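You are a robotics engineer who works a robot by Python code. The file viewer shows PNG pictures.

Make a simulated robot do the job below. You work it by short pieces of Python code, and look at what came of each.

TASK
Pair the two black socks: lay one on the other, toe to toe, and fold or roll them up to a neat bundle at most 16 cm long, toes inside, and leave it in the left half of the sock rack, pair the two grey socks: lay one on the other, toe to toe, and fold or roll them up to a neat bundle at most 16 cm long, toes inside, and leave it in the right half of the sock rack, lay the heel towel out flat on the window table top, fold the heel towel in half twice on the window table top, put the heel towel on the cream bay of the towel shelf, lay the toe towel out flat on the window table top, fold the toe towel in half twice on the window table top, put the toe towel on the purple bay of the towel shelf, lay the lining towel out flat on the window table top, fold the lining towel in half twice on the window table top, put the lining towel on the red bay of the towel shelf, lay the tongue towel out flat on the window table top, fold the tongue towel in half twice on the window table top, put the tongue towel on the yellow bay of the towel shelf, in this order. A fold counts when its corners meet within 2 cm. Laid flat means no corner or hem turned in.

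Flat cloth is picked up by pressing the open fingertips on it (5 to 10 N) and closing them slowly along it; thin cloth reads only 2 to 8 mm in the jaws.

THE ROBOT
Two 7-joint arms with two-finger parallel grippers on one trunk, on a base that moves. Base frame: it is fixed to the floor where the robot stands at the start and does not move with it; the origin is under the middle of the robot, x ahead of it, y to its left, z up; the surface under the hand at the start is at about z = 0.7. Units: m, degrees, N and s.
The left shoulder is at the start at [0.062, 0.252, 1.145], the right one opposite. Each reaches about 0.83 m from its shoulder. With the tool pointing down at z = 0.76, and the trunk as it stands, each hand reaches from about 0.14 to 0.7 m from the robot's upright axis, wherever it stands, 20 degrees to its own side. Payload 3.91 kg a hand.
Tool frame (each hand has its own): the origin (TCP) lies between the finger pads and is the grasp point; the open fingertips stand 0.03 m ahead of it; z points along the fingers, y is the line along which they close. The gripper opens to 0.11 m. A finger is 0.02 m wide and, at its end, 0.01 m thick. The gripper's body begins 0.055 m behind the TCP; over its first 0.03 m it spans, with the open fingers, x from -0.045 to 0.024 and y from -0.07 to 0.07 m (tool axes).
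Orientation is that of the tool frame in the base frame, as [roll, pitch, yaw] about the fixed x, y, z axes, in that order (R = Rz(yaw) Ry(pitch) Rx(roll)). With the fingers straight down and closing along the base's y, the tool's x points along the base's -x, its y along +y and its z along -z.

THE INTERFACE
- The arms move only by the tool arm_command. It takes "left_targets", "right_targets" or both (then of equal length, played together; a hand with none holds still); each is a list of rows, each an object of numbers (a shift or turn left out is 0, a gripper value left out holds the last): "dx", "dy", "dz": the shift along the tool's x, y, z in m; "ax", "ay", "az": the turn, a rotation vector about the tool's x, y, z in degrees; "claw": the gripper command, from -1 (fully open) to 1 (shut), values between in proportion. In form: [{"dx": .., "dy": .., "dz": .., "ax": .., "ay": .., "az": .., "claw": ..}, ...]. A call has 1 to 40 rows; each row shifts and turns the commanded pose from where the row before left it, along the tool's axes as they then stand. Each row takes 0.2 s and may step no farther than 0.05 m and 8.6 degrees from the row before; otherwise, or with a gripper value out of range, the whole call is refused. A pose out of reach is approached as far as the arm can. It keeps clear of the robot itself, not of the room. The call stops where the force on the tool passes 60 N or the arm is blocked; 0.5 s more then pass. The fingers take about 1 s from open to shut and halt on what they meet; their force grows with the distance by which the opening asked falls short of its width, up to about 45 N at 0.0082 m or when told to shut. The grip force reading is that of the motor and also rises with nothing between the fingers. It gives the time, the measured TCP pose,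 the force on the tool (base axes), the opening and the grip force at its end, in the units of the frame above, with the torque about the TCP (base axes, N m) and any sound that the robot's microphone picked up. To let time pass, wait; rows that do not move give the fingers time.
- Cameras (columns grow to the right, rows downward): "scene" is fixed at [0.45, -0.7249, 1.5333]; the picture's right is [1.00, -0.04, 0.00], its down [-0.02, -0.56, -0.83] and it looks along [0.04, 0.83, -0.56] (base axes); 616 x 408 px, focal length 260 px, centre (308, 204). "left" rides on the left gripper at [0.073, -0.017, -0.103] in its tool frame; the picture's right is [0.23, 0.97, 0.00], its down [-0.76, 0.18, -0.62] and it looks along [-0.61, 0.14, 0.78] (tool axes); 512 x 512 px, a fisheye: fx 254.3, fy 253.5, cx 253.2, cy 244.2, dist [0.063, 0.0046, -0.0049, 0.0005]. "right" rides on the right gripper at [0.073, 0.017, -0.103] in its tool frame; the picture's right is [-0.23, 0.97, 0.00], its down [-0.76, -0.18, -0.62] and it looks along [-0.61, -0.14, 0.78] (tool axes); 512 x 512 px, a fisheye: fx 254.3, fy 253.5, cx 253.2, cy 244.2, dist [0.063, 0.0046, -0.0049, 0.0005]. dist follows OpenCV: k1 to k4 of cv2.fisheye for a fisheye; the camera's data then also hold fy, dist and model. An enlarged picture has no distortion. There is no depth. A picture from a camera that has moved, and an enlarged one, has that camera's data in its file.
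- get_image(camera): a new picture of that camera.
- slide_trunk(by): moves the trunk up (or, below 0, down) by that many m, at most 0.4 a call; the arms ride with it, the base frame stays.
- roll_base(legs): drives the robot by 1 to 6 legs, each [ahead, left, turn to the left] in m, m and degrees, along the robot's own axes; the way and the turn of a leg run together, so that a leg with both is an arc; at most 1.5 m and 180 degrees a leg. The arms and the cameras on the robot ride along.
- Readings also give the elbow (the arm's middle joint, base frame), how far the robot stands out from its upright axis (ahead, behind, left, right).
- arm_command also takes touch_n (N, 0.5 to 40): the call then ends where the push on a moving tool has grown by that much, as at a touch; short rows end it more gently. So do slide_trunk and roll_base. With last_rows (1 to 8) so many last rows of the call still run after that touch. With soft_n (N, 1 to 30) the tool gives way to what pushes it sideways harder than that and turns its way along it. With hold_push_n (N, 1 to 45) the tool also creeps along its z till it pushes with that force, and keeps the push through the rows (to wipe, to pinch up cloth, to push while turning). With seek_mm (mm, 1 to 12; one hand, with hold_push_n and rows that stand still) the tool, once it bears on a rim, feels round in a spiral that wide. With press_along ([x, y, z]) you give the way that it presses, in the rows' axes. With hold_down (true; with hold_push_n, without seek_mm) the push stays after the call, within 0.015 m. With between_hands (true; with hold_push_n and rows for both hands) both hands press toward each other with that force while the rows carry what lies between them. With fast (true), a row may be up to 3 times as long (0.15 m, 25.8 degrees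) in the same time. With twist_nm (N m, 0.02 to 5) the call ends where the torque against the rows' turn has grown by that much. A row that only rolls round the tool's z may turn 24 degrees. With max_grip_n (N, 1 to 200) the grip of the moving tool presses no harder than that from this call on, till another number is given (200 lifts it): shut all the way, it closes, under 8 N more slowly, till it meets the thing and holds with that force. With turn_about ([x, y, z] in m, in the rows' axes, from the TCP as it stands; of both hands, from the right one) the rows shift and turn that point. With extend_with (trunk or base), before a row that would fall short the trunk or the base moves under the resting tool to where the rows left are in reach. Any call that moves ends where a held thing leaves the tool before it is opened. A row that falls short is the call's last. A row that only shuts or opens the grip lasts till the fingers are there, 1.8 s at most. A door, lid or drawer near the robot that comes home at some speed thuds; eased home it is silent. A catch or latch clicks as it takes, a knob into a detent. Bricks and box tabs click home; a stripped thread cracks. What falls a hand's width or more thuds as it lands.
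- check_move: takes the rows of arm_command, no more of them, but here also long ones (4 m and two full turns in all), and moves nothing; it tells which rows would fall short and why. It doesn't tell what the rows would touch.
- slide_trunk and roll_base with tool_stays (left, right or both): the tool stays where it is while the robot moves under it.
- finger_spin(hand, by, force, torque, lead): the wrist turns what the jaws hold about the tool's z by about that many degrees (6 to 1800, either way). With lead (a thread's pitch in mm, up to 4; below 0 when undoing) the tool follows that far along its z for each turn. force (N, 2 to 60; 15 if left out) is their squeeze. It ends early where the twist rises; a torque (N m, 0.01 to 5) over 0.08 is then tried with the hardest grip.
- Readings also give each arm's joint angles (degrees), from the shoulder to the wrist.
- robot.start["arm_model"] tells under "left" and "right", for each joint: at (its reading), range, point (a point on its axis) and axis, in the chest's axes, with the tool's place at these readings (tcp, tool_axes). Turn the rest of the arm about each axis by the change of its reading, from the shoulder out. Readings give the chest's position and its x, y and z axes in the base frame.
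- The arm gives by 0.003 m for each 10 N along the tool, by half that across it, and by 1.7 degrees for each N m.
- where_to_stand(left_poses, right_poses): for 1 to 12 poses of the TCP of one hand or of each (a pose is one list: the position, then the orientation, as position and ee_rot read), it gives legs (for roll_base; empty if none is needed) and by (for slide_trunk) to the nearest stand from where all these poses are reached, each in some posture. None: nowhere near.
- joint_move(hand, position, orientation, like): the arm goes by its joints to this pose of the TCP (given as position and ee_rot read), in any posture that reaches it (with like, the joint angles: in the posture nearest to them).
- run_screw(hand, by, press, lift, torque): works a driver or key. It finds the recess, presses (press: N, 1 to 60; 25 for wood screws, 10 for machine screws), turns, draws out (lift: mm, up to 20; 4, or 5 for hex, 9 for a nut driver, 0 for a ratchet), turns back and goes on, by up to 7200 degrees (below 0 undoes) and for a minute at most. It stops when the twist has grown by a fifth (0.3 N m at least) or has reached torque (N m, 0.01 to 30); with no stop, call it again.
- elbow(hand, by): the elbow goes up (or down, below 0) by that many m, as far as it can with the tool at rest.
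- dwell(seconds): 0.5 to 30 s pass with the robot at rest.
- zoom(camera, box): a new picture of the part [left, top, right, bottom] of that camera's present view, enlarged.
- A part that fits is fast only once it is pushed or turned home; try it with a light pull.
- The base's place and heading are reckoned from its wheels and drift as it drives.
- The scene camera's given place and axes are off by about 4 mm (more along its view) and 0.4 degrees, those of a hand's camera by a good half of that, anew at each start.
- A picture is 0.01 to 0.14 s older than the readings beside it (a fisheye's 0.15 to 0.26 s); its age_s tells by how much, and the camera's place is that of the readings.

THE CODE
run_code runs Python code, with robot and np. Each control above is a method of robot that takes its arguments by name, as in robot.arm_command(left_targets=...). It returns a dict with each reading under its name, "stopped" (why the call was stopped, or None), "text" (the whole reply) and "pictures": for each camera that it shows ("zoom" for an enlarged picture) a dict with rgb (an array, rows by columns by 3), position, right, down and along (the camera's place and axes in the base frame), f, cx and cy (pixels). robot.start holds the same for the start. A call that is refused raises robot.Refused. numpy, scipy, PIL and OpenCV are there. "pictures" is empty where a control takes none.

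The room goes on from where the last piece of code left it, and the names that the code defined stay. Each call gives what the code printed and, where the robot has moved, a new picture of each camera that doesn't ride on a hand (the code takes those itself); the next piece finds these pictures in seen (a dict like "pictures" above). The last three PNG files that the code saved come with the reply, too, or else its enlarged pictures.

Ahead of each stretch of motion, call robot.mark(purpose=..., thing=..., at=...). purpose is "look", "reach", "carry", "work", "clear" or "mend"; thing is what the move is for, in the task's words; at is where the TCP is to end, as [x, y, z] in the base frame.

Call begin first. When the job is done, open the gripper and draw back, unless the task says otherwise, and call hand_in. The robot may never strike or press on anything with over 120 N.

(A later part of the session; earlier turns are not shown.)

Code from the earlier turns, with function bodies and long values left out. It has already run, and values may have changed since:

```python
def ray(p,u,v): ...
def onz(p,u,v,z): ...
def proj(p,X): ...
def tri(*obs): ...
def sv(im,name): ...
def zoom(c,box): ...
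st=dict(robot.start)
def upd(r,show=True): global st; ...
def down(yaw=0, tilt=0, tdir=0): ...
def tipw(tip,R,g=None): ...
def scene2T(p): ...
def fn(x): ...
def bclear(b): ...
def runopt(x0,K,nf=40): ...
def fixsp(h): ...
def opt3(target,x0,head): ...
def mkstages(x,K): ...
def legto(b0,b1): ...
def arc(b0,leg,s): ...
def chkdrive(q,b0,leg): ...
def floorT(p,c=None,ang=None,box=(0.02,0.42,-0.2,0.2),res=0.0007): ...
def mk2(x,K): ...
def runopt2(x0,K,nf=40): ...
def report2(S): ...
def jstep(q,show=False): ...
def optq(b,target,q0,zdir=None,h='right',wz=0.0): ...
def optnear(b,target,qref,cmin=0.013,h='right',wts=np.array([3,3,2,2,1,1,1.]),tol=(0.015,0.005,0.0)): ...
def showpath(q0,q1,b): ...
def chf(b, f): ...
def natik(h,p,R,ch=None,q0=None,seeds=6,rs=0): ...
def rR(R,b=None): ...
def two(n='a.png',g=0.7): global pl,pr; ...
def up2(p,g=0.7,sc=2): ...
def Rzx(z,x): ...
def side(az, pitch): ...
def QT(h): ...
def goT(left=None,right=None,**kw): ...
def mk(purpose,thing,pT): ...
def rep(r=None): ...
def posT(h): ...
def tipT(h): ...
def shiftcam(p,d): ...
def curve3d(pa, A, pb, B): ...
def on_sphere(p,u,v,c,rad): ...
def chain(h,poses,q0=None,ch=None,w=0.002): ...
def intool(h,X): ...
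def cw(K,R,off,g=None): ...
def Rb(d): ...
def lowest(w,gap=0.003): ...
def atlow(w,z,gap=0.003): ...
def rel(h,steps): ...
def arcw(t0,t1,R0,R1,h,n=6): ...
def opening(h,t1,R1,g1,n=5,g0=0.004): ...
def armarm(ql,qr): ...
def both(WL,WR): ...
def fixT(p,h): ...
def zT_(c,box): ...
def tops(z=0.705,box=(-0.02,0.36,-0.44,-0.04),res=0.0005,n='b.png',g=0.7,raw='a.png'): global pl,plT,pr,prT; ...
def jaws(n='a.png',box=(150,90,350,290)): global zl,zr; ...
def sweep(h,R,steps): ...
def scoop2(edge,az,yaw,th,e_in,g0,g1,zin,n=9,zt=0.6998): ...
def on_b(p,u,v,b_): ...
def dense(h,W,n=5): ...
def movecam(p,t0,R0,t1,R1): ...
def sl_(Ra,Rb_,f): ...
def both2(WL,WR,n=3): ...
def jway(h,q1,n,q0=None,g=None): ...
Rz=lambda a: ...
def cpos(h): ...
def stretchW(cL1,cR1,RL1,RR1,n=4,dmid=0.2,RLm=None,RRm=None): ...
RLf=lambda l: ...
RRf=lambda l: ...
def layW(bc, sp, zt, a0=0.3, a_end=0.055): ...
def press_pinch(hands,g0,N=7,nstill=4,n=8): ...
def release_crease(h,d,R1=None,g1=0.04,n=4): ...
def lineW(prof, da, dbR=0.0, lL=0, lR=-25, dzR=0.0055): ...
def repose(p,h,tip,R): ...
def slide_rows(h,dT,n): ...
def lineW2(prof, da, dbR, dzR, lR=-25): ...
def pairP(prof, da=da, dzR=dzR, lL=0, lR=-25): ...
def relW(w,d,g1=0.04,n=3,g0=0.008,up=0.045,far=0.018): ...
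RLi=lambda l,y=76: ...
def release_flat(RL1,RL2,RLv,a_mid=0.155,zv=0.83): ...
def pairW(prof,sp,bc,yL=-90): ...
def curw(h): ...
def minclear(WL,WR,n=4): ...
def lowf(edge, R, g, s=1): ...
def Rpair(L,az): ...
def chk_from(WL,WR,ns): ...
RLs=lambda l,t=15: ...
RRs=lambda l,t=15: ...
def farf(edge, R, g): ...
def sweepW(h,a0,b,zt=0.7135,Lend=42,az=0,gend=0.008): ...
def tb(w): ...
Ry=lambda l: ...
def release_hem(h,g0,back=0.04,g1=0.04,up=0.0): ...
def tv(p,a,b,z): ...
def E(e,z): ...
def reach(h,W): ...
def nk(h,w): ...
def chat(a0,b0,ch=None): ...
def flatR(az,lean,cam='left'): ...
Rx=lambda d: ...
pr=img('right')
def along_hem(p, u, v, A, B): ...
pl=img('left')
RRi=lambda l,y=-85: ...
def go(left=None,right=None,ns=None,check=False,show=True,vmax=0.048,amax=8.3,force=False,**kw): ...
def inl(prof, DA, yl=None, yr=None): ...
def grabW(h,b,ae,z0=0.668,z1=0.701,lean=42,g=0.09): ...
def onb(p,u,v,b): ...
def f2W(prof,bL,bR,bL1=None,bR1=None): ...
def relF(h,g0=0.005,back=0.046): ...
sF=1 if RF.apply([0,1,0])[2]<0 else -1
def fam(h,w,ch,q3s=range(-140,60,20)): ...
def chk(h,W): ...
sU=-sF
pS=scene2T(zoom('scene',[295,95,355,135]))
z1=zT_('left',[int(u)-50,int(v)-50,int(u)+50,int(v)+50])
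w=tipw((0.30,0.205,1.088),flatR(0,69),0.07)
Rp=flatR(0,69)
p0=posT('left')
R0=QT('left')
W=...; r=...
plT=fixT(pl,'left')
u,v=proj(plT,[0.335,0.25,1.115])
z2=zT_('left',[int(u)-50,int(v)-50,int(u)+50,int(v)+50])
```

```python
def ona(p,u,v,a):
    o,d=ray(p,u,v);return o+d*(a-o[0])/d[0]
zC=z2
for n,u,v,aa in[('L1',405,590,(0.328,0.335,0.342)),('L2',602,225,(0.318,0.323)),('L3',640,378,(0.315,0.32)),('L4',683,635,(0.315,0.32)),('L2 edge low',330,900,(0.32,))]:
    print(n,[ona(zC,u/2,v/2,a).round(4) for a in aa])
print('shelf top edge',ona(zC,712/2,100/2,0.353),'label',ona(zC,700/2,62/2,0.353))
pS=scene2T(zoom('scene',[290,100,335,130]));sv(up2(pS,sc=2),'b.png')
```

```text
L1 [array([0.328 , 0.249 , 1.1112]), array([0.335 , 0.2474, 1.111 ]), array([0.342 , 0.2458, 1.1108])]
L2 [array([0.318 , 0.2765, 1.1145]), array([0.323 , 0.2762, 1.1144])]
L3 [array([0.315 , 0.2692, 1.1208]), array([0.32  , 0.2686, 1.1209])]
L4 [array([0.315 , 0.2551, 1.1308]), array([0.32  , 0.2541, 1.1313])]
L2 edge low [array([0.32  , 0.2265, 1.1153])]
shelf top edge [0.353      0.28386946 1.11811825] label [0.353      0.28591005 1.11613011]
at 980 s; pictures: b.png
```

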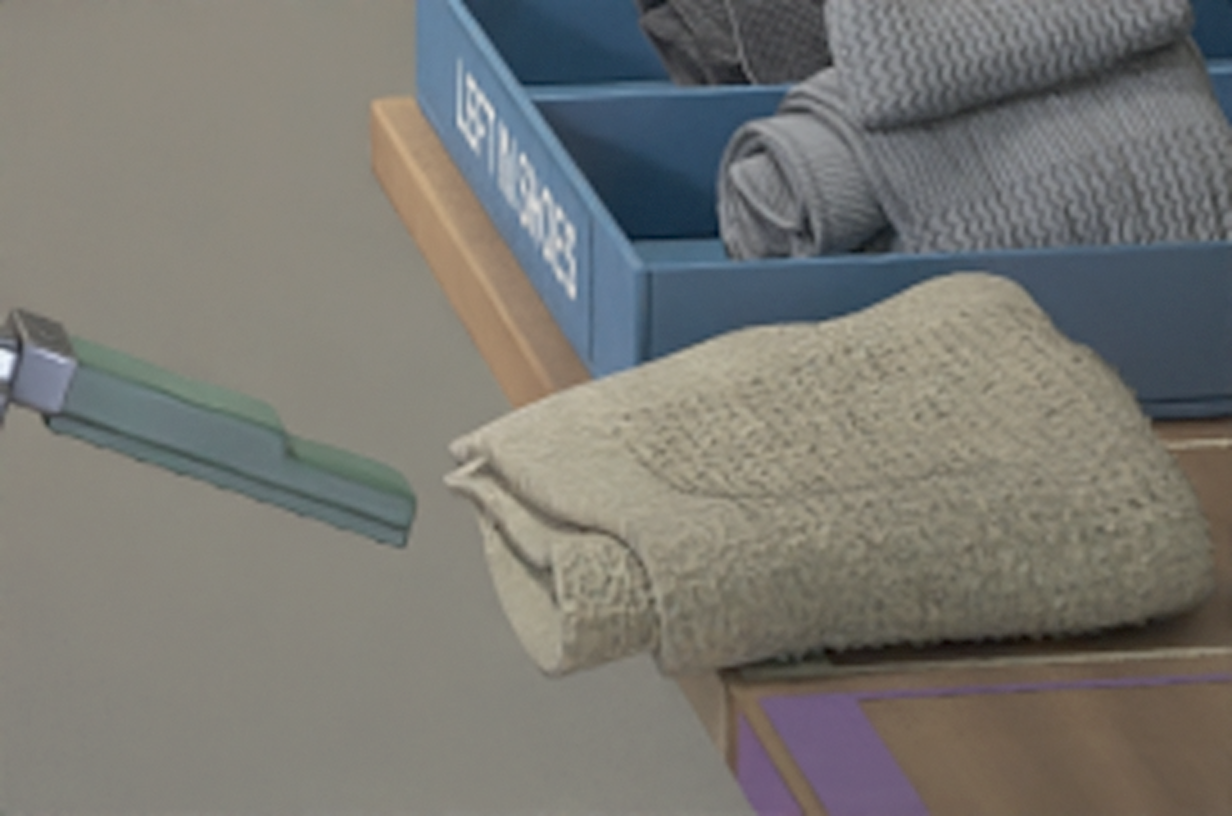

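```python
Rq=flatR(0,76)
W=[lowf((0.295,0.27,1.085),flatR(0,73),0.05,sF),lowf((0.32,0.2825,1.094),Rq,0.045,sF),lowf((0.346,0.2825,1.097),Rq,0.045,sF)]
mk('mend','heel towel',W[-1][0]);r=goT(W,None,ns=[3,2,2],show=False);rep(r)
two('a.png');plT=fixT(pl,'left')
z2=zT_('left',[190,120,340,270]);sv(up2(z2,sc=2,g=0.5),'c.png');print(z2['position'])
for X in[(0.32,0.2765,1.1145),(0.317,0.269,1.121),(0.346,0.2725,1.097)]: print(proj(z2,X)*2)
```

```text
t 982.3 stop None
  left tip [0.353 0.283 1.117] gap 0.045 F [0.0, -0.1, -0.1] q [-7.1, 101.1, 36.3, 119.5, 27.4, -37.9, -13.0] (0.02, 'finger/srack')
  right tip [ 0.2   -0.221  0.834] gap 0.0504 F [0.5, 0.7, -0.3] q [101.6, 33.6, -85.1, 107.2, 79.9, -78.9, -20.0] (0.102, 'fore/shelf')
[0.21822719 0.35251969 1.13551145]
[263.87423255 788.39652403]
[311.39510695 905.02270589]
[172.11219523 621.33534594]
at 982 s; pictures: scene, a.png, c.png
```

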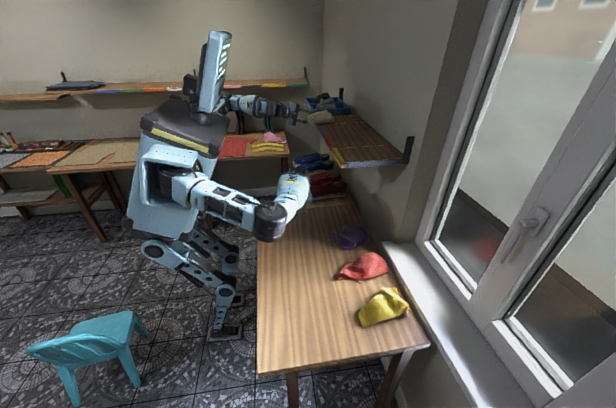

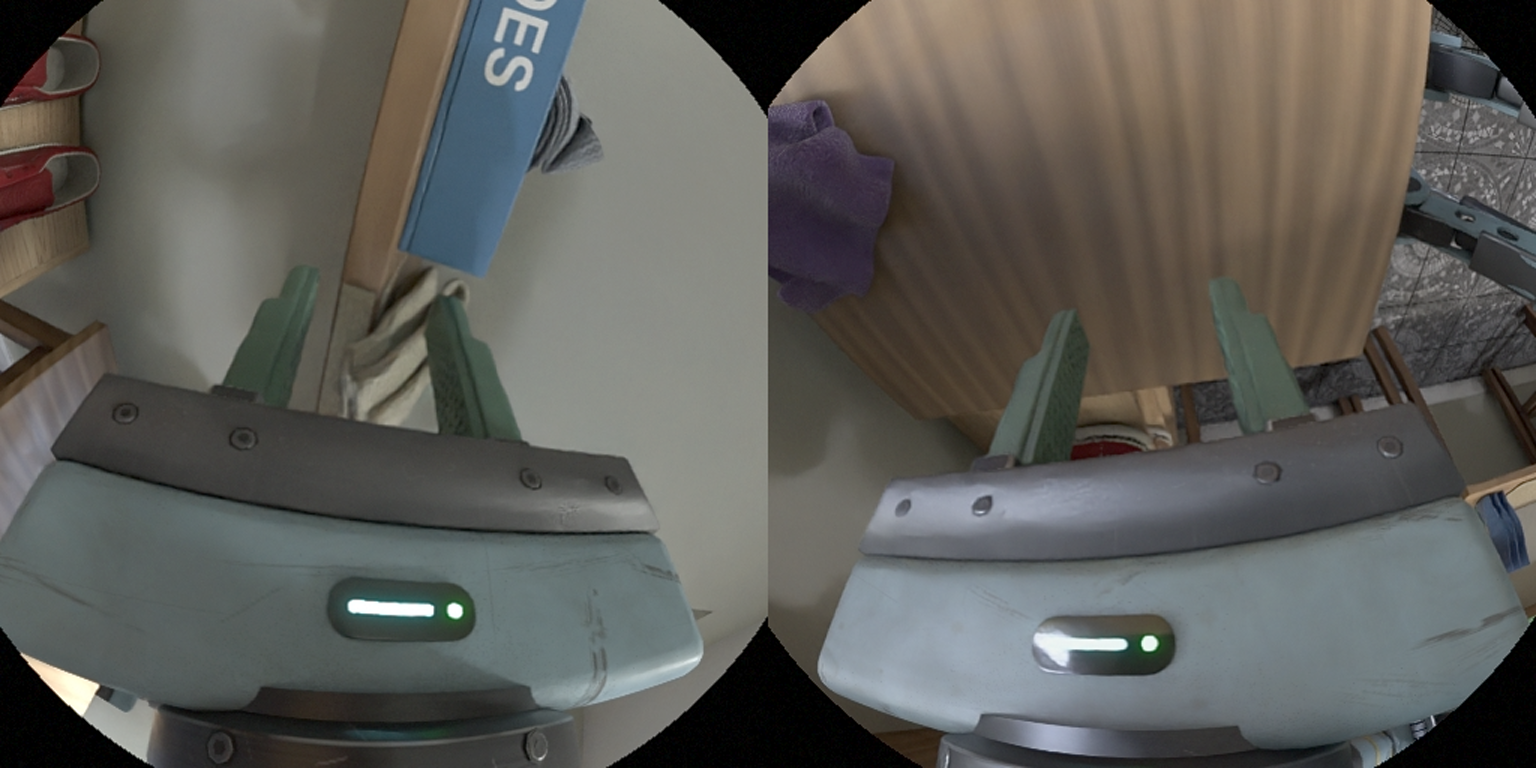

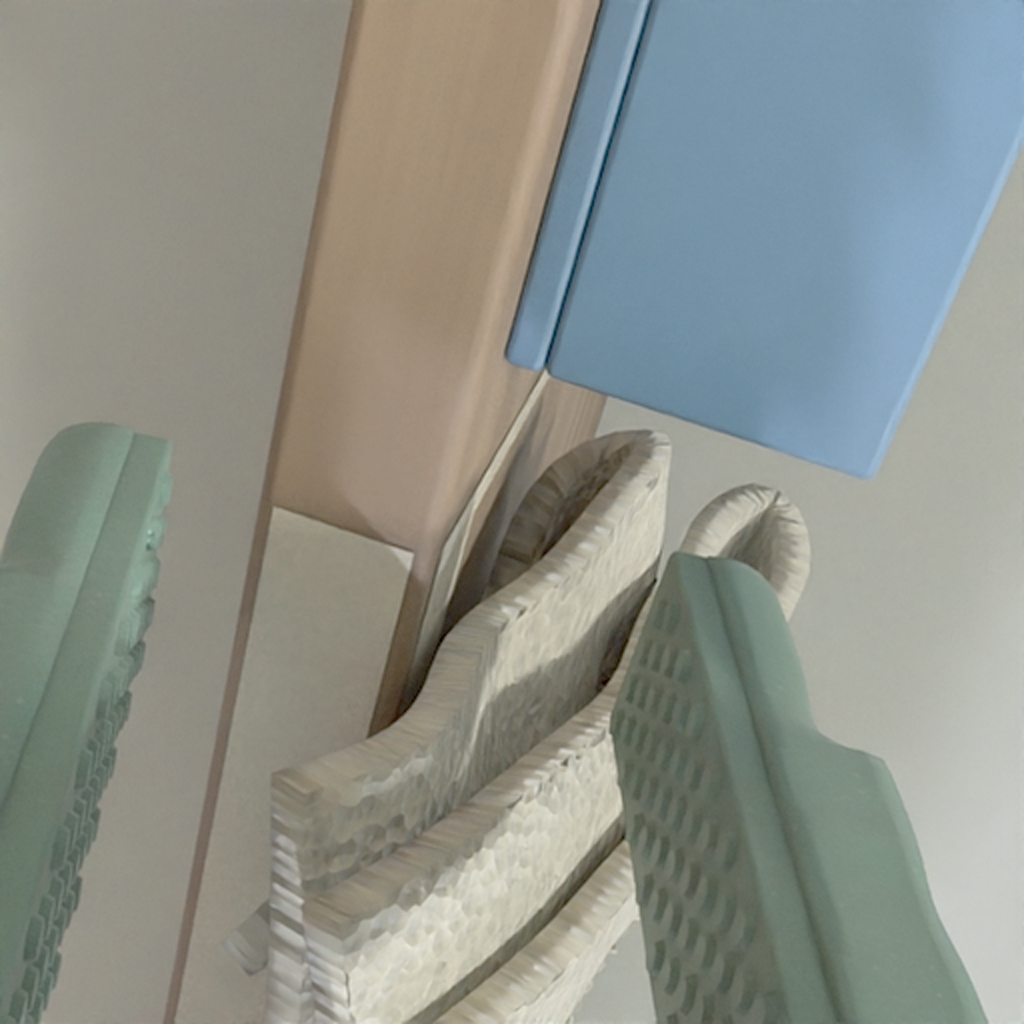

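```python
for n,(u1,v1),(u2,v2) in[('L1',(405,590),(238,958)),('L2',(602,225),(293,782)),('L3',(640,378),(328,920))]:
    X,e=tri((zC,u1/2,v1/2),(z2,u2/2,v2/2));print(n,X,e,intool('left',X))
# finger corner check: inner tip corners of the upper finger
for sx in(-1,1):
    X=posT('left')+QT('left').apply([sx*0.01,0.0225,0.03]);print(sx,proj(z2,X)*2)
for sx in(-1,1):
    X=posT('left')+QT('left').apply([sx*0.01,-0.0225,0.03]);print(sx,proj(z2,X)*2)
```

```text
L1 [0.3309 0.248  1.1121] [0.0011, 0.0011] [-0.0348 -0.0102  0.0093]
L2 [0.3232 0.2759 1.1153] [0.0009, 0.0009] [-0.0069 -0.0089  0.0011]
L3 [0.3164 0.2688 1.1218] [0.001, 0.001] [-0.014  -0.0043 -0.0071]
-1 [604.7978933  692.07893235]
1 [668.0541515  515.63279205]
-1 [161.22848753 602.99583963]
1 [189.2627831  410.91445065]
at 982 s; pictures: none, as the robot has not moved
```

```python
b_=0.281
W=[lowf((0.346,b_,1.105),Rq,0.035,sF),lowf((0.346,b_,1.112),Rq,0.024,sF),lowf((0.346,b_,1.1155),Rq,0.014,sF),lowf((0.346,b_,1.1165),Rq,0.005,sF)];W.append((W[-1][0],Rq,0.0))
mk('mend','heel towel',W[-1][0]);r=goT(W,None,ns=[1,1,1,1,2],show=False);rep(r)
z2=zT_('left',[190,140,320,270]);sv(up2(z2,sc=2,g=0.5),'c.png');pS=scene2T(zoom('scene',[290,100,335,130]));sv(up2(pS,sc=1.5),'b.png')
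```

```text
t 983.8 stop None
  left tip [0.346 0.279 1.119] gap 0.0026 F [-0.9, -0.5, -0.3] q [-5.6, 99.6, 35.9, 121.2, 28.3, -39.0, -14.6] (0.028, 'finger/srack')
  right tip [ 0.2   -0.221  0.834] gap 0.0504 F [-1.2, -0.6, 0.0] q [101.6, 33.7, -85.1, 107.2, 79.9, -78.9, -20.0] (0.102, 'fore/shelf')
at 984 s; pictures: scene, c.png, b.png
```

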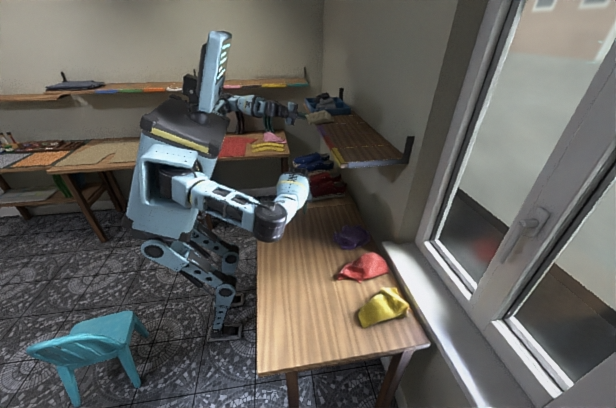

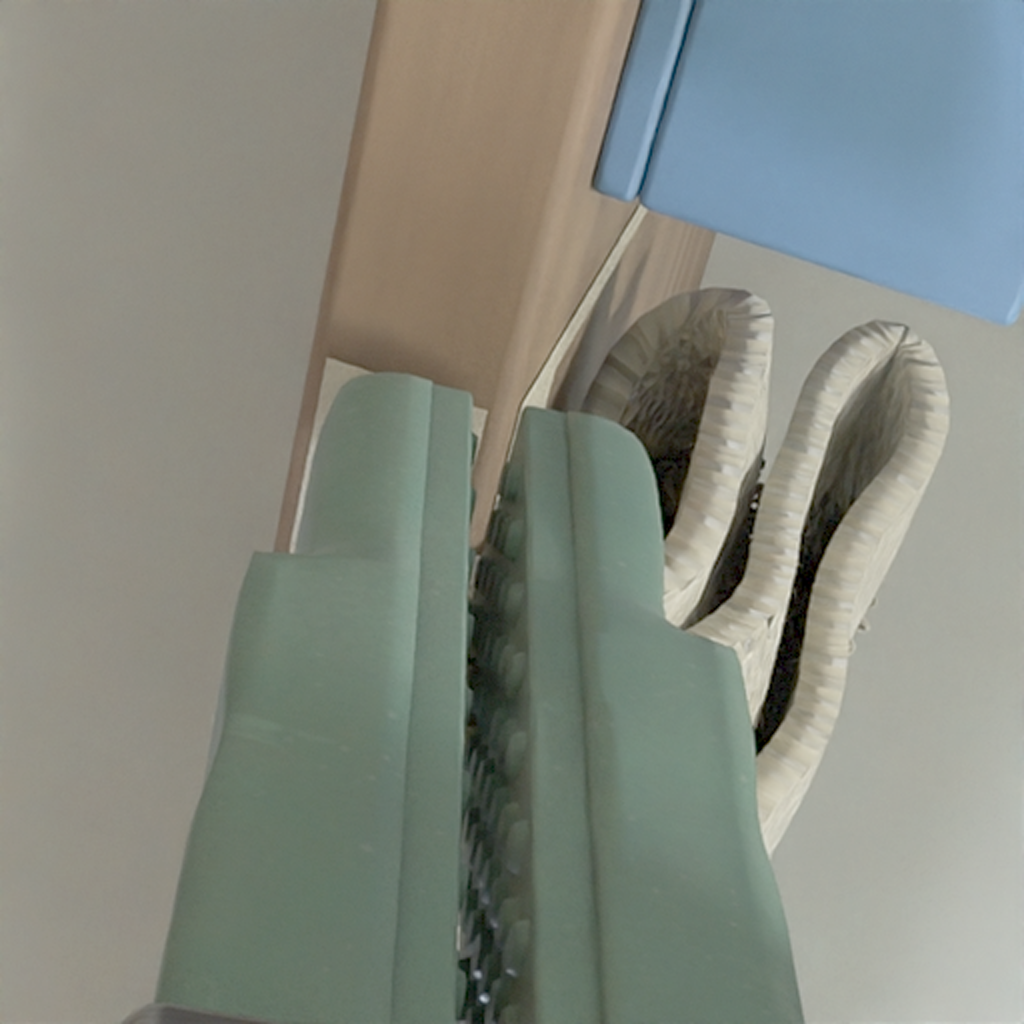

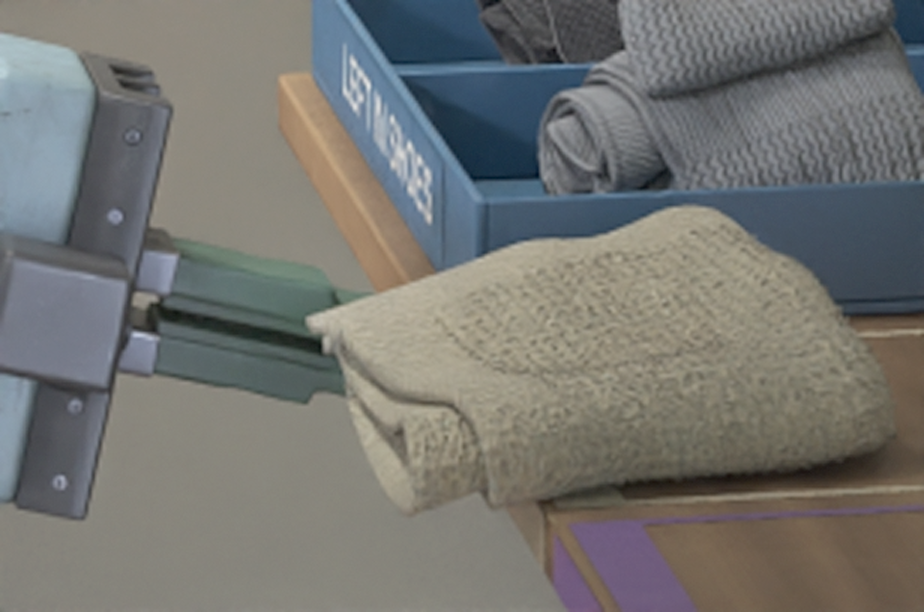

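```python
W=[tipw((0.348,0.278,1.14),flatR(0,76)),tipw((0.356,0.274,1.162),flatR(0,72))]
mk('mend','heel towel',W[-1][0]);r=goT(W,None,ns=[2,2],show=False);rep(r)
z2=zT_('left',[130,130,320,320]);sv(up2(z2,sc=2,g=0.5),'c.png');pS=scene2T(zoom('scene',[290,95,335,125]));sv(up2(pS,sc=1.5),'b.png')
```

```text
t 985.0 stop None
  left tip [0.354 0.275 1.166] gap 0.0026 F [-0.4, 0.4, 0.4] q [-1.8, 105.2, 39.2, 116.6, 46.7, -41.1, -25.6] (0.019, 'finger/srack')
  right tip [ 0.2   -0.221  0.834] gap 0.0504 F [0.1, -0.2, -0.5] q [101.6, 33.6, -85.1, 107.1, 79.9, -78.9, -20.0] (0.101, 'fore/shelf')
at 985 s; pictures: scene, c.png, b.png
```

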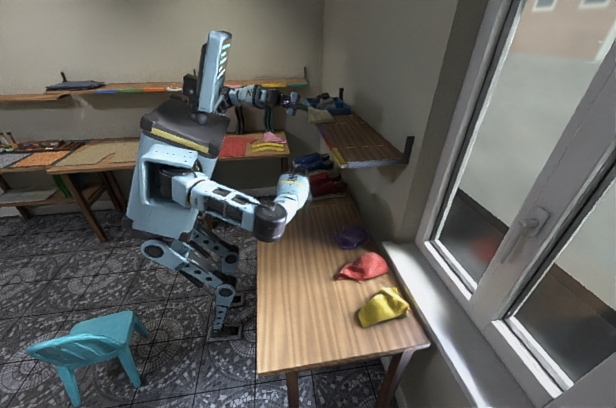

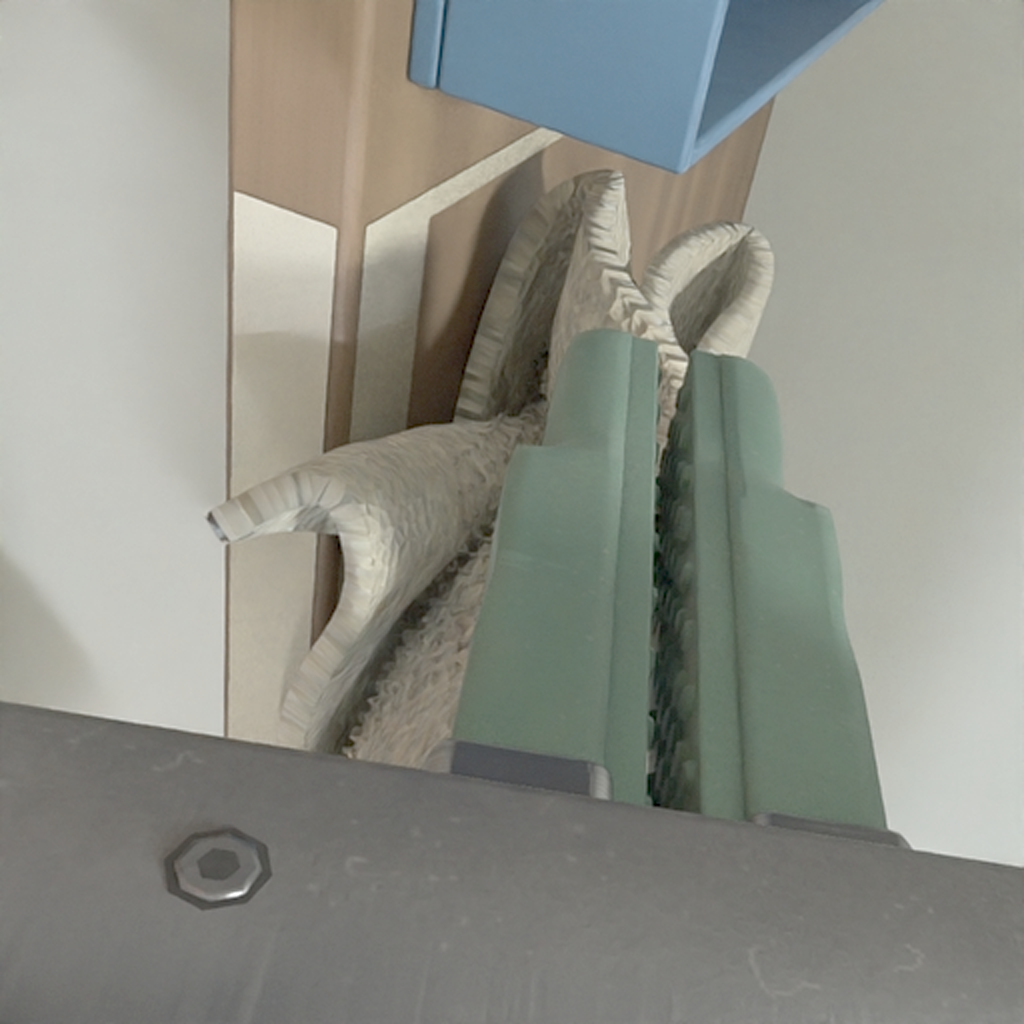

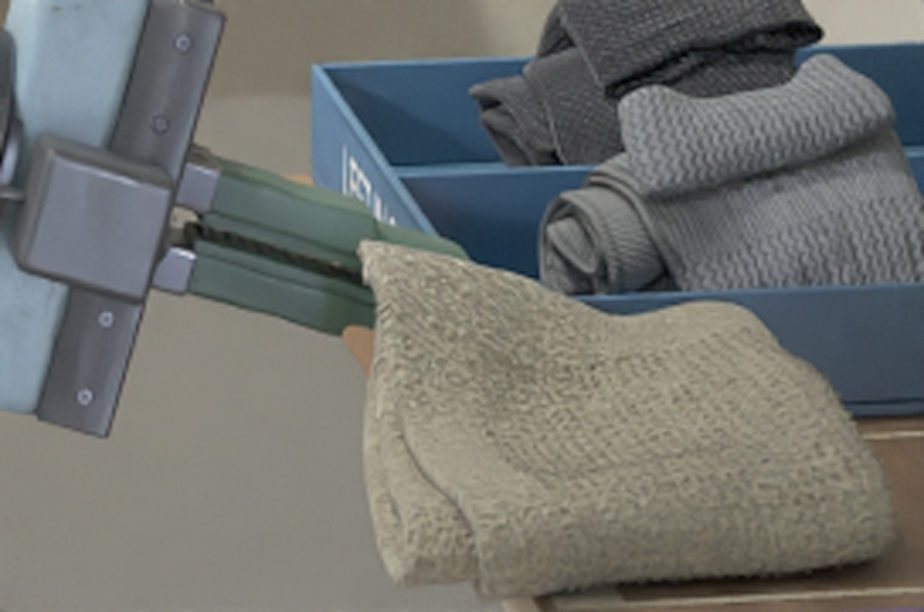

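```python
WL=[tipw((0.37,0.245,1.24),flatR(0,64)),tipw((0.375,0.15,1.31),flatR(-5,52)),tipw((0.34,0.02,1.31),flatR(-8,38)),tipw((0.26,-0.045,1.24),flatR(-4,16)),tipw((0.22,-0.06,1.16),down(-90))]
WR=[tipw((0.19,-0.24,0.84),down(92,30,90)),tipw((0.17,-0.255,0.86),side(88,-35)),tipw((0.145,-0.26,0.885),side(80,-10)),tipw((0.12,-0.245,0.905),side(65,10)),tipw((0.105,-0.215,0.915),side(50,18),0.034)]
both2(WL,WR,n=1);goT(WL,WR,ns=[4,4,4,4,4],check=True)
```

```text
0.0 0.0 (0.463, 'cowl', 'body') [  0 119  46 105  75 -48 -40] (0.054, 'finger/srack') [ 94  47 -79 112  88 -64 -32] (0.118, 'fore/shelf')
0.0 0.0 (0.476, 'cowl', 'cowl') [ -4 137  58  86 100 -62 -54] (0.17, 'finger/srack') [ 78  59 -68 114 109 -46 -55] (0.156, 'cam/top')
1.633 0.0 (0.476, 'cowl', 'cowl') [-22 147  90  82  95 -86 -46] (0.198, 'finger/shelf') [ 46  61 -44 118 135 -36 -85] (0.111, 'cam/top')
4.924 0.0 (0.437, 'body', 'cowl') [-23 147  90  94 110 -91 -30] (0.168, 'finger/shelf') [  15   44  -21  124  143  -30 -105] (0.081, 'cam/top')
5.169 0.0 (0.35, 'finger', 'finger') [-31 147  90  98 118 -93 -21] (0.13, 'finger/shelf') [   4   27  -20  128  138  -23 -119] (0.074, 'cam/top')
[4, 4, 4, 4, 4] left hand would fall short: row 12, 13, 14, 15, 16, 17, 18, 19, 20 (row 12: joint 2 at its end (1 is at the shoulder); short by 0.032 m and 4.0 degrees; another posture of the arm reaches the last pose; with extend_with the robot looks for a place from which the rows are in reach)
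at 985 s; pictures: scene
```

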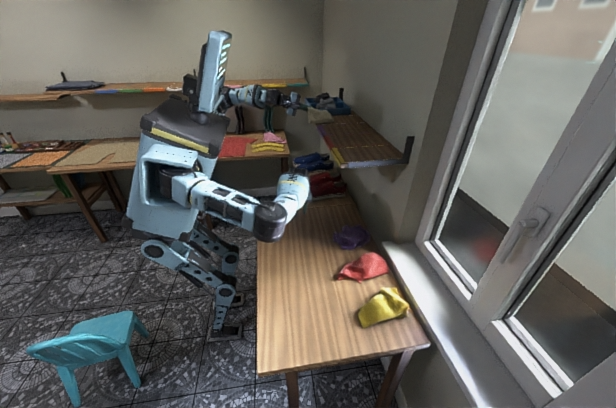

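```python
c1=[tipw((0.37,0.245,1.24),flatR(0,70)),tipw((0.32,0.20,1.30),flatR(-15,78)),tipw((0.235,0.17,1.25),flatR(-45,80)),tipw((0.20,0.10,1.17),flatR(-58,72)),tipw((0.205,0.0,1.15),flatR(-58,45)),tipw((0.22,-0.06,1.16),flatR(-45,5))]
c2=[tipw((0.37,0.245,1.24),flatR(0,70)),tipw((0.32,0.21,1.29),flatR(-15,82)),tipw((0.235,0.20,1.24),flatR(-42,90)),tipw((0.20,0.13,1.13),flatR(-58,86)),tipw((0.205,0.01,1.12),flatR(-58,52)),tipw((0.22,-0.06,1.16),flatR(-45,5))]
for c in(c1,c2):
    both2(c,None,n=1);goT(c,None,ns=[3,4,4,3,4,5],check=True)
```

```text
0.0 0 (0.431, 'cowl', 'body') [  1 117  44 109  64 -44 -31] (0.051, 'finger/srack') [102  34 -85 107  80 -79 -20] (0.101, 'fore/shelf')
0.0 0 (0.427, 'cowl', 'body') [  8 109  48 114  75 -38 -47] (0.128, 'finger/srack') [102  34 -85 107  80 -79 -20] (0.101, 'fore/shelf')
0.0 0 (0.427, 'cowl', 'body') [   8   90   49  119  124  -37 -107] (0.149, 'cam/srack') [102  34 -85 107  80 -79 -20] (0.101, 'fore/shelf')
0.0 0 (0.359, 'finger', 'fore') [   2   93   45  127  132  -36 -119] (0.139, 'cam/srack') [102  34 -85 107  80 -79 -20] (0.101, 'fore/shelf')
0.0 0 (0.252, 'finger', 'fore') [  3 128  45 122 132 -38 -97] (0.153, 'finger/shelf') [102  34 -85 107  80 -79 -20] (0.101, 'fore/shelf')
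3.864 0 (0.205, 'finger', 'fore') [-31 147  90  99 117 -90 -65] (0.136, 'finger/shelf') [102  34 -85 107  80 -79 -20] (0.101, 'fore/shelf')
[3, 4, 4, 3, 4, 6] left hand would fall short: row 23, 24 (row 23: joint 2 at its end (1 is at the shoulder); short by 0.009 m and 5.0 degrees; another posture of the arm reaches the last pose; with extend_with the robot looks for a place from which the rows are in reach)
0.0 0 (0.431, 'cowl', 'body') [  1 117  44 109  64 -44 -31] (0.051, 'finger/srack') [102  34 -85 107  80 -79 -20] (0.101, 'fore/shelf')
0.0 0 (0.428, 'cowl', 'body') [  7 105  46 117  67 -34 -44] (0.114, 'finger/srack') [102  34 -85 107  80 -79 -20] (0.101, 'fore/shelf')
0.0 0 (0.413, 'cowl', 'body') [  31   74   29  121  114  -38 -106] (0.148, 'cam/srack') [102  34 -85 107  80 -79 -20] (0.101, 'fore/shelf')
0.0 0 (0.375, 'finger', 'fore') [  28   62   21  127  119  -46 -124] (0.133, 'cam/shelf') [102  34 -85 107  80 -79 -20] (0.101, 'fore/shelf')
0.0 0 (0.252, 'finger', 'fore') [ 85  45 -22 128  86 -87 -79] (0.135, 'cam/shelf') [102  34 -85 107  80 -79 -20] (0.101, 'fore/shelf')
0.0 0 (0.189, 'finger', 'fore') [ 132   20  -65   89  102 -115  -60] (0.129, 'finger/shelf') [102  34 -85 107  80 -79 -20] (0.101, 'fore/shelf')
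[3, 4, 4, 4, 5, 6] every row is in reach
at 985 s; pictures: scene
```

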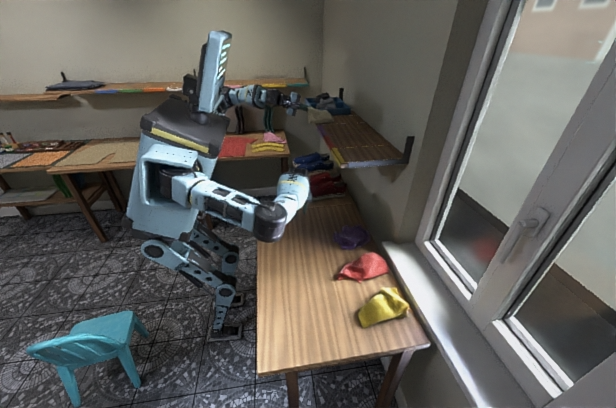

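```python
WR6=[tipw((0.197,-0.228,0.835),down(92,18,90))]+WR
minclear(c2,WR6)
mk('mend','heel towel',c2[-1][0]);r=goT(c2,WR6,ns=[3,5,5,4,5,6],show=False);rep(r)
two('a.png');pS=scene2T(zoom('scene',[250,120,360,240]));sv(up2(pS,sc=2),'b.png')
```

```text
armarm (0.356, 'finger', 'finger', 22) L (0.026, 'finger/srack', 0) R (0.075, 'cam/top', 23) err 3.864
Traceback (most recent call last):
  File "code521", line 3, in <module>
    mk('mend','heel towel',c2[-1][0]);r=goT(c2,WR6,ns=[3,5,5,4,5,6],show=False);rep(r)
                                        ~~~^^^^^^^^^^^^^^^^^^^^^^^^^^^^^^^^^^^^
  File "code191", line 8, in goT
    def goT(left=None,right=None,**kw): return go(left=TW(left) if left else None,right=TW(right) if right else None,**kw)
                                               ~~^^^^^^^^^^^^^^^^^^^^^^^^^^^^^^^^^^^^^^^^^^^^^^^^^^^^^^^^^^^^^^^^^^^^^^^^^
  File "code462", line 17, in go
    if 'every row is in reach' not in t and not force: raise RuntimeError(t)
                                                       ^^^^^^^^^^^^^^^^^^^^^
RuntimeError: left hand would fall short: row 27, 28 (row 27: joint 2 at its end (1 is at the shoulder); short by 0.007 m and 3.0 degrees; another posture of the arm reaches the last pose; with extend_with the robot looks for a place from which the rows are in reach)
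at 985 s; pictures: scene
```

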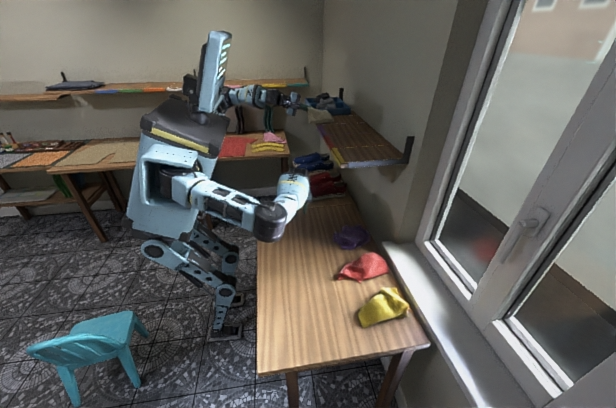

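```python
mk('mend','heel towel',c2[3][0]);r=goT(c2[:4],WR6[:4],ns=[3,5,5,4],show=False);rep(r)
goT(c2[4:],WR6[4:],ns=[5,6],check=True)
pS=scene2T(zoom('scene',[240,90,360,210]));sv(up2(pS,sc=2),'b.png')
```

```text
t 989.0 stop None
  left tip [0.2   0.132 1.127] gap 0.0026 F [-0.4, -0.1, 0.2] q [18.2, 71.6, 23.1, 126.3, 132.5, -37.3, -135.4] (0.13, 'cam/shelf')
  right tip [ 0.146 -0.26   0.883] gap 0.0504 F [-0.5, -0.3, -0.2] q [52.7, 63.5, -52.5, 117.0, 142.6, -33.7, -91.0] (0.11, 'cam/top')
[5, 6] left hand would fall short: row 10, 11 (row 10: joint 2 at its end (1 is at the shoulder); short by 0.008 m and 4.0 degrees; another posture of the arm reaches the last pose; with extend_with the robot looks for a place from which the rows are in reach)
at 990 s; pictures: scene, b.png
```

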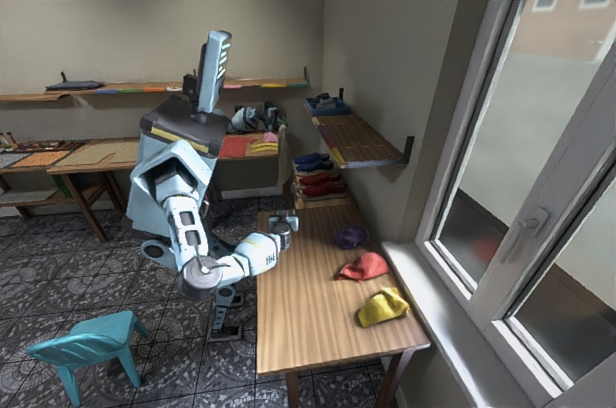

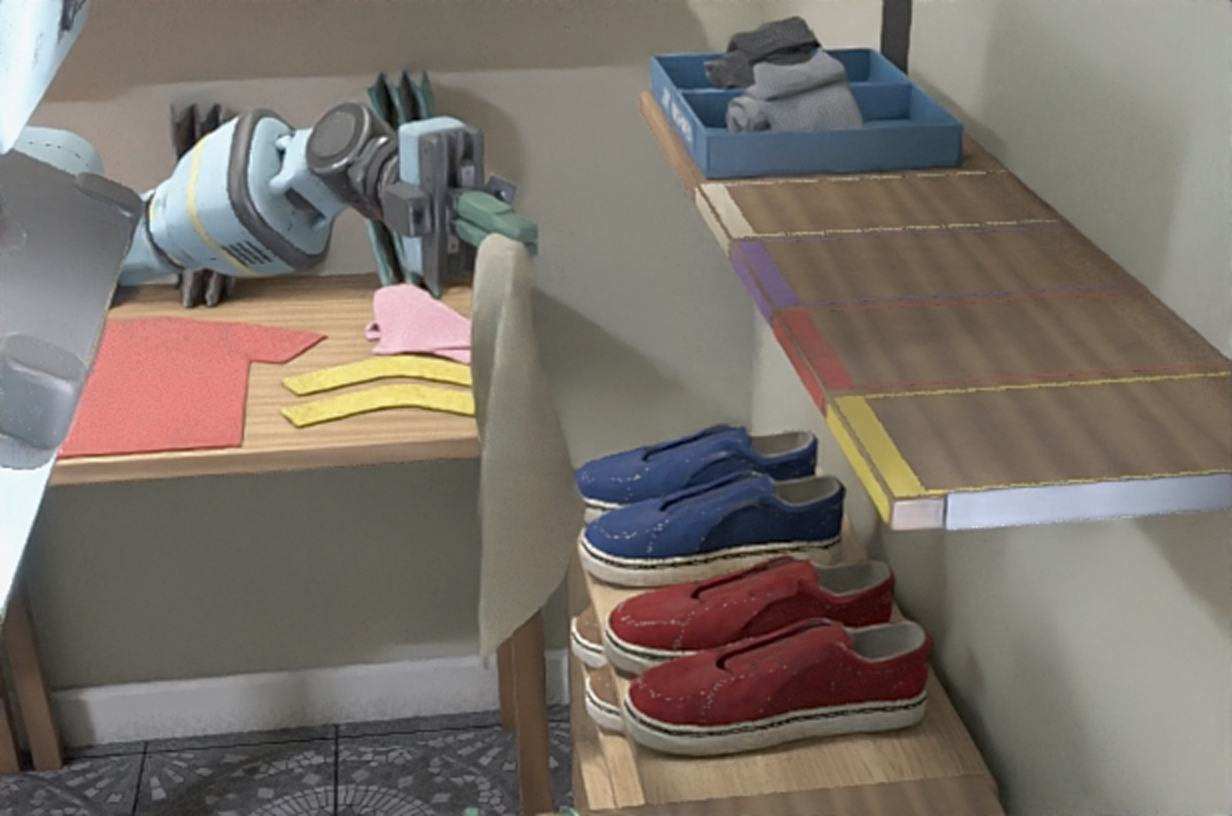

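```python
c3=[tipw((0.215,0.03,1.10),flatR(-50,82)),tipw((0.225,-0.04,1.115),flatR(-40,52)),tipw((0.22,-0.06,1.16),flatR(-20,3))]
c4=[tipw((0.225,0.04,1.10),flatR(-40,85)),tipw((0.24,-0.05,1.10),flatR(-30,62)),tipw((0.22,-0.06,1.16),flatR(-10,3))]
for c in(c3,c4): goT(c,None,ns=[3,4,7],check=True)
two('a.png')
```

```text
[3, 4, 7] every row is in reach
[3, 4, 8] every row is in reach
at 993 s; pictures: scene, a.png
```

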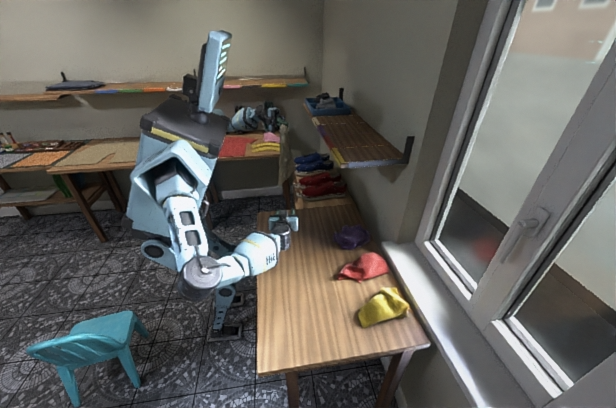

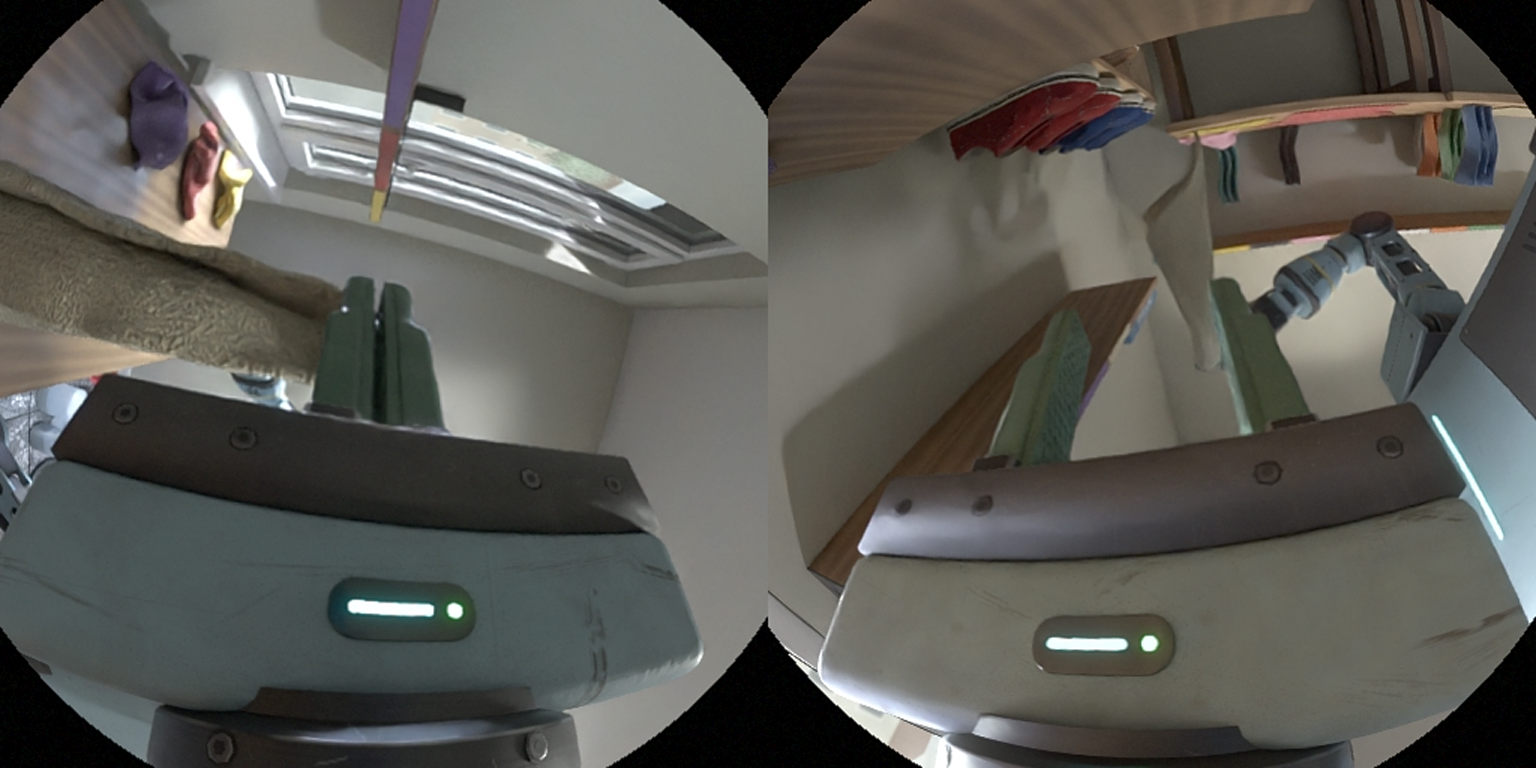

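```python
WR3=[tipw((0.135,-0.26,0.895),side(72,2)),WR6[4],WR6[5]]
mk('mend','heel towel',c3[-1][0]);r=goT(c3,WR3,ns=[4,5,8],show=False);rep(r)
upd(robot.dwell(seconds=2),False)
two('a.png');pS=scene2T(zoom('scene',[250,115,360,235]));sv(up2(pS,sc=2),'b.png')
```

```text
t 998.1 stop None
  left tip [ 0.223 -0.062  1.16 ] gap 0.0026 F [1.0, -0.1, -0.4] q [138.4, 20.2, -75.4, 86.1, 107.3, -110.5, -37.1] (0.121, 'finger/shelf')
  right tip [ 0.105 -0.215  0.916] gap 0.0342 F [0.0, -0.7, -0.2] q [3.5, 26.1, -18.6, 128.4, 136.5, -23.8, -117.1] (0.075, 'cam/top')
at 1002 s; pictures: scene, a.png, b.png
```

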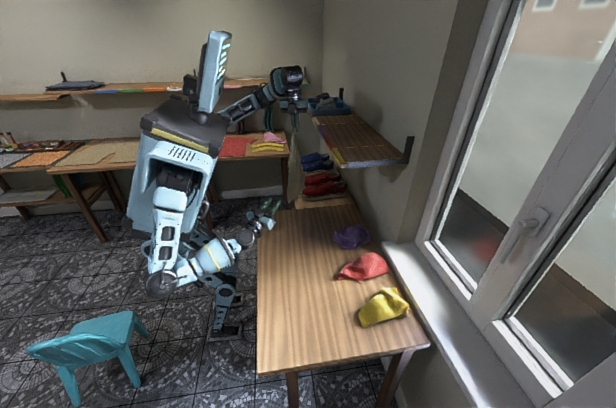

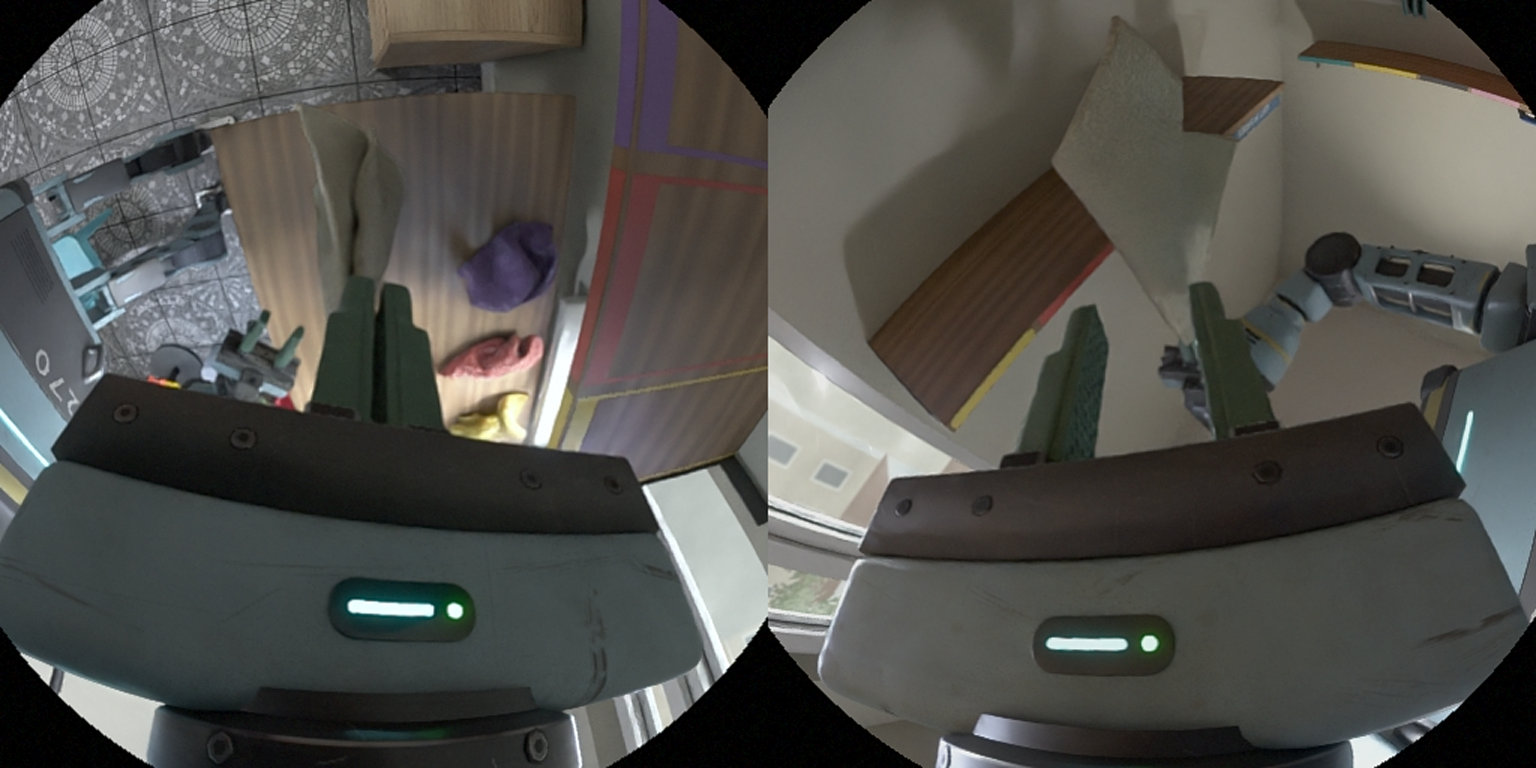

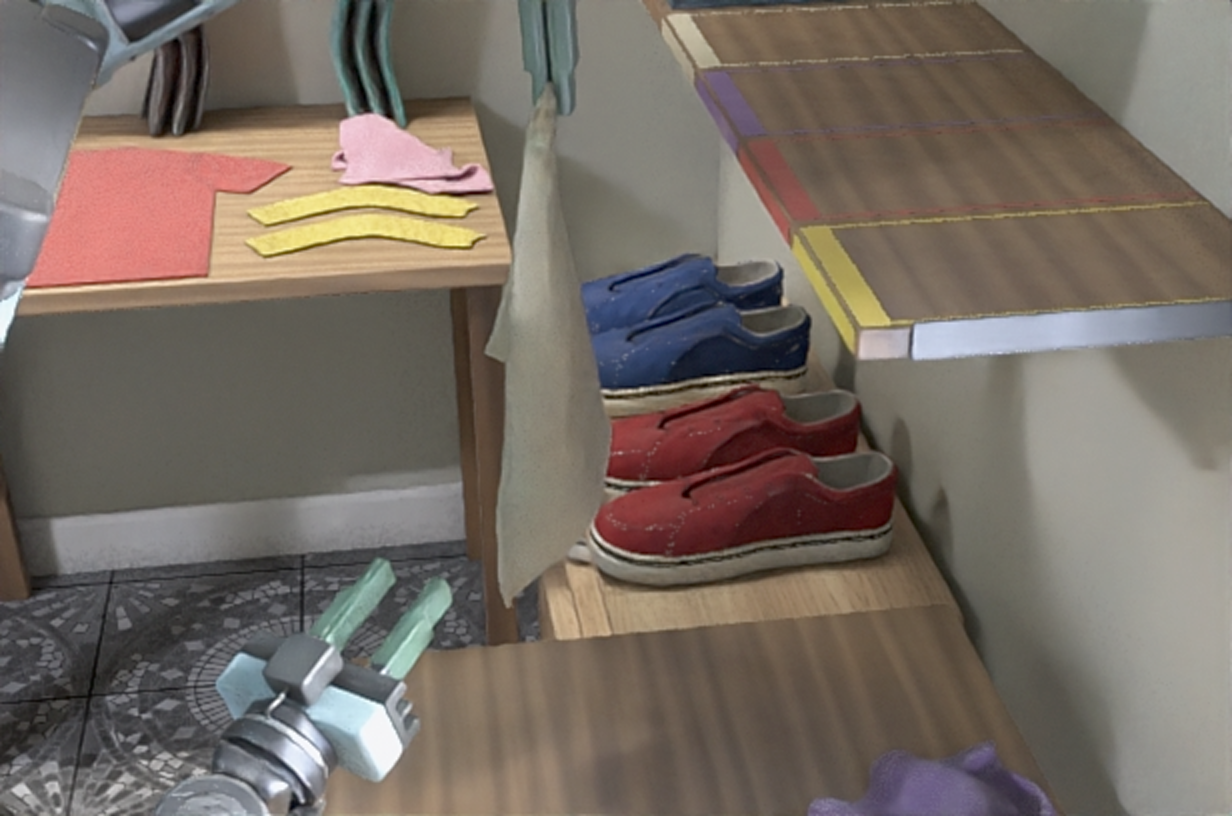

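```python
plT=fixT(pl,'left');prT=fixT(pr,'right')
print('A',tri((plT,300/1.5,107/1.5),(prT,(1237-768)/1.5,140/1.5),(pS,486/2,350/2)))
B,e=tri((prT,(1052-768)/1.5,162/1.5),(pS,610/2,440/2));print('B',B,e,proj(plT,B)*1.5)
print('bottom',tri((prT,(1115-768)/1.5,17/1.5),(pS,507/2,605/2)))
z1=zT_('left',[170,50,310,190]);z2=zT_('right',[160,0,340,180]);sv(np.hstack([up2(z1,sc=1.5,g=0.6),up2(z2,sc=1.5,g=0.6)]),'a.png')
```

```text
A (array([0.1744, 0.0105, 0.9572]), [0.0047, 0.0023, 0.0065])
B [ 0.2523 -0.1123  0.9288] [0.0148, 0.0148] [401.76557206 224.40401825]
bottom (array([ 0.1624, -0.1257,  0.8239]), [0.0028, 0.0028])
at 1004 s; pictures: a.png
```

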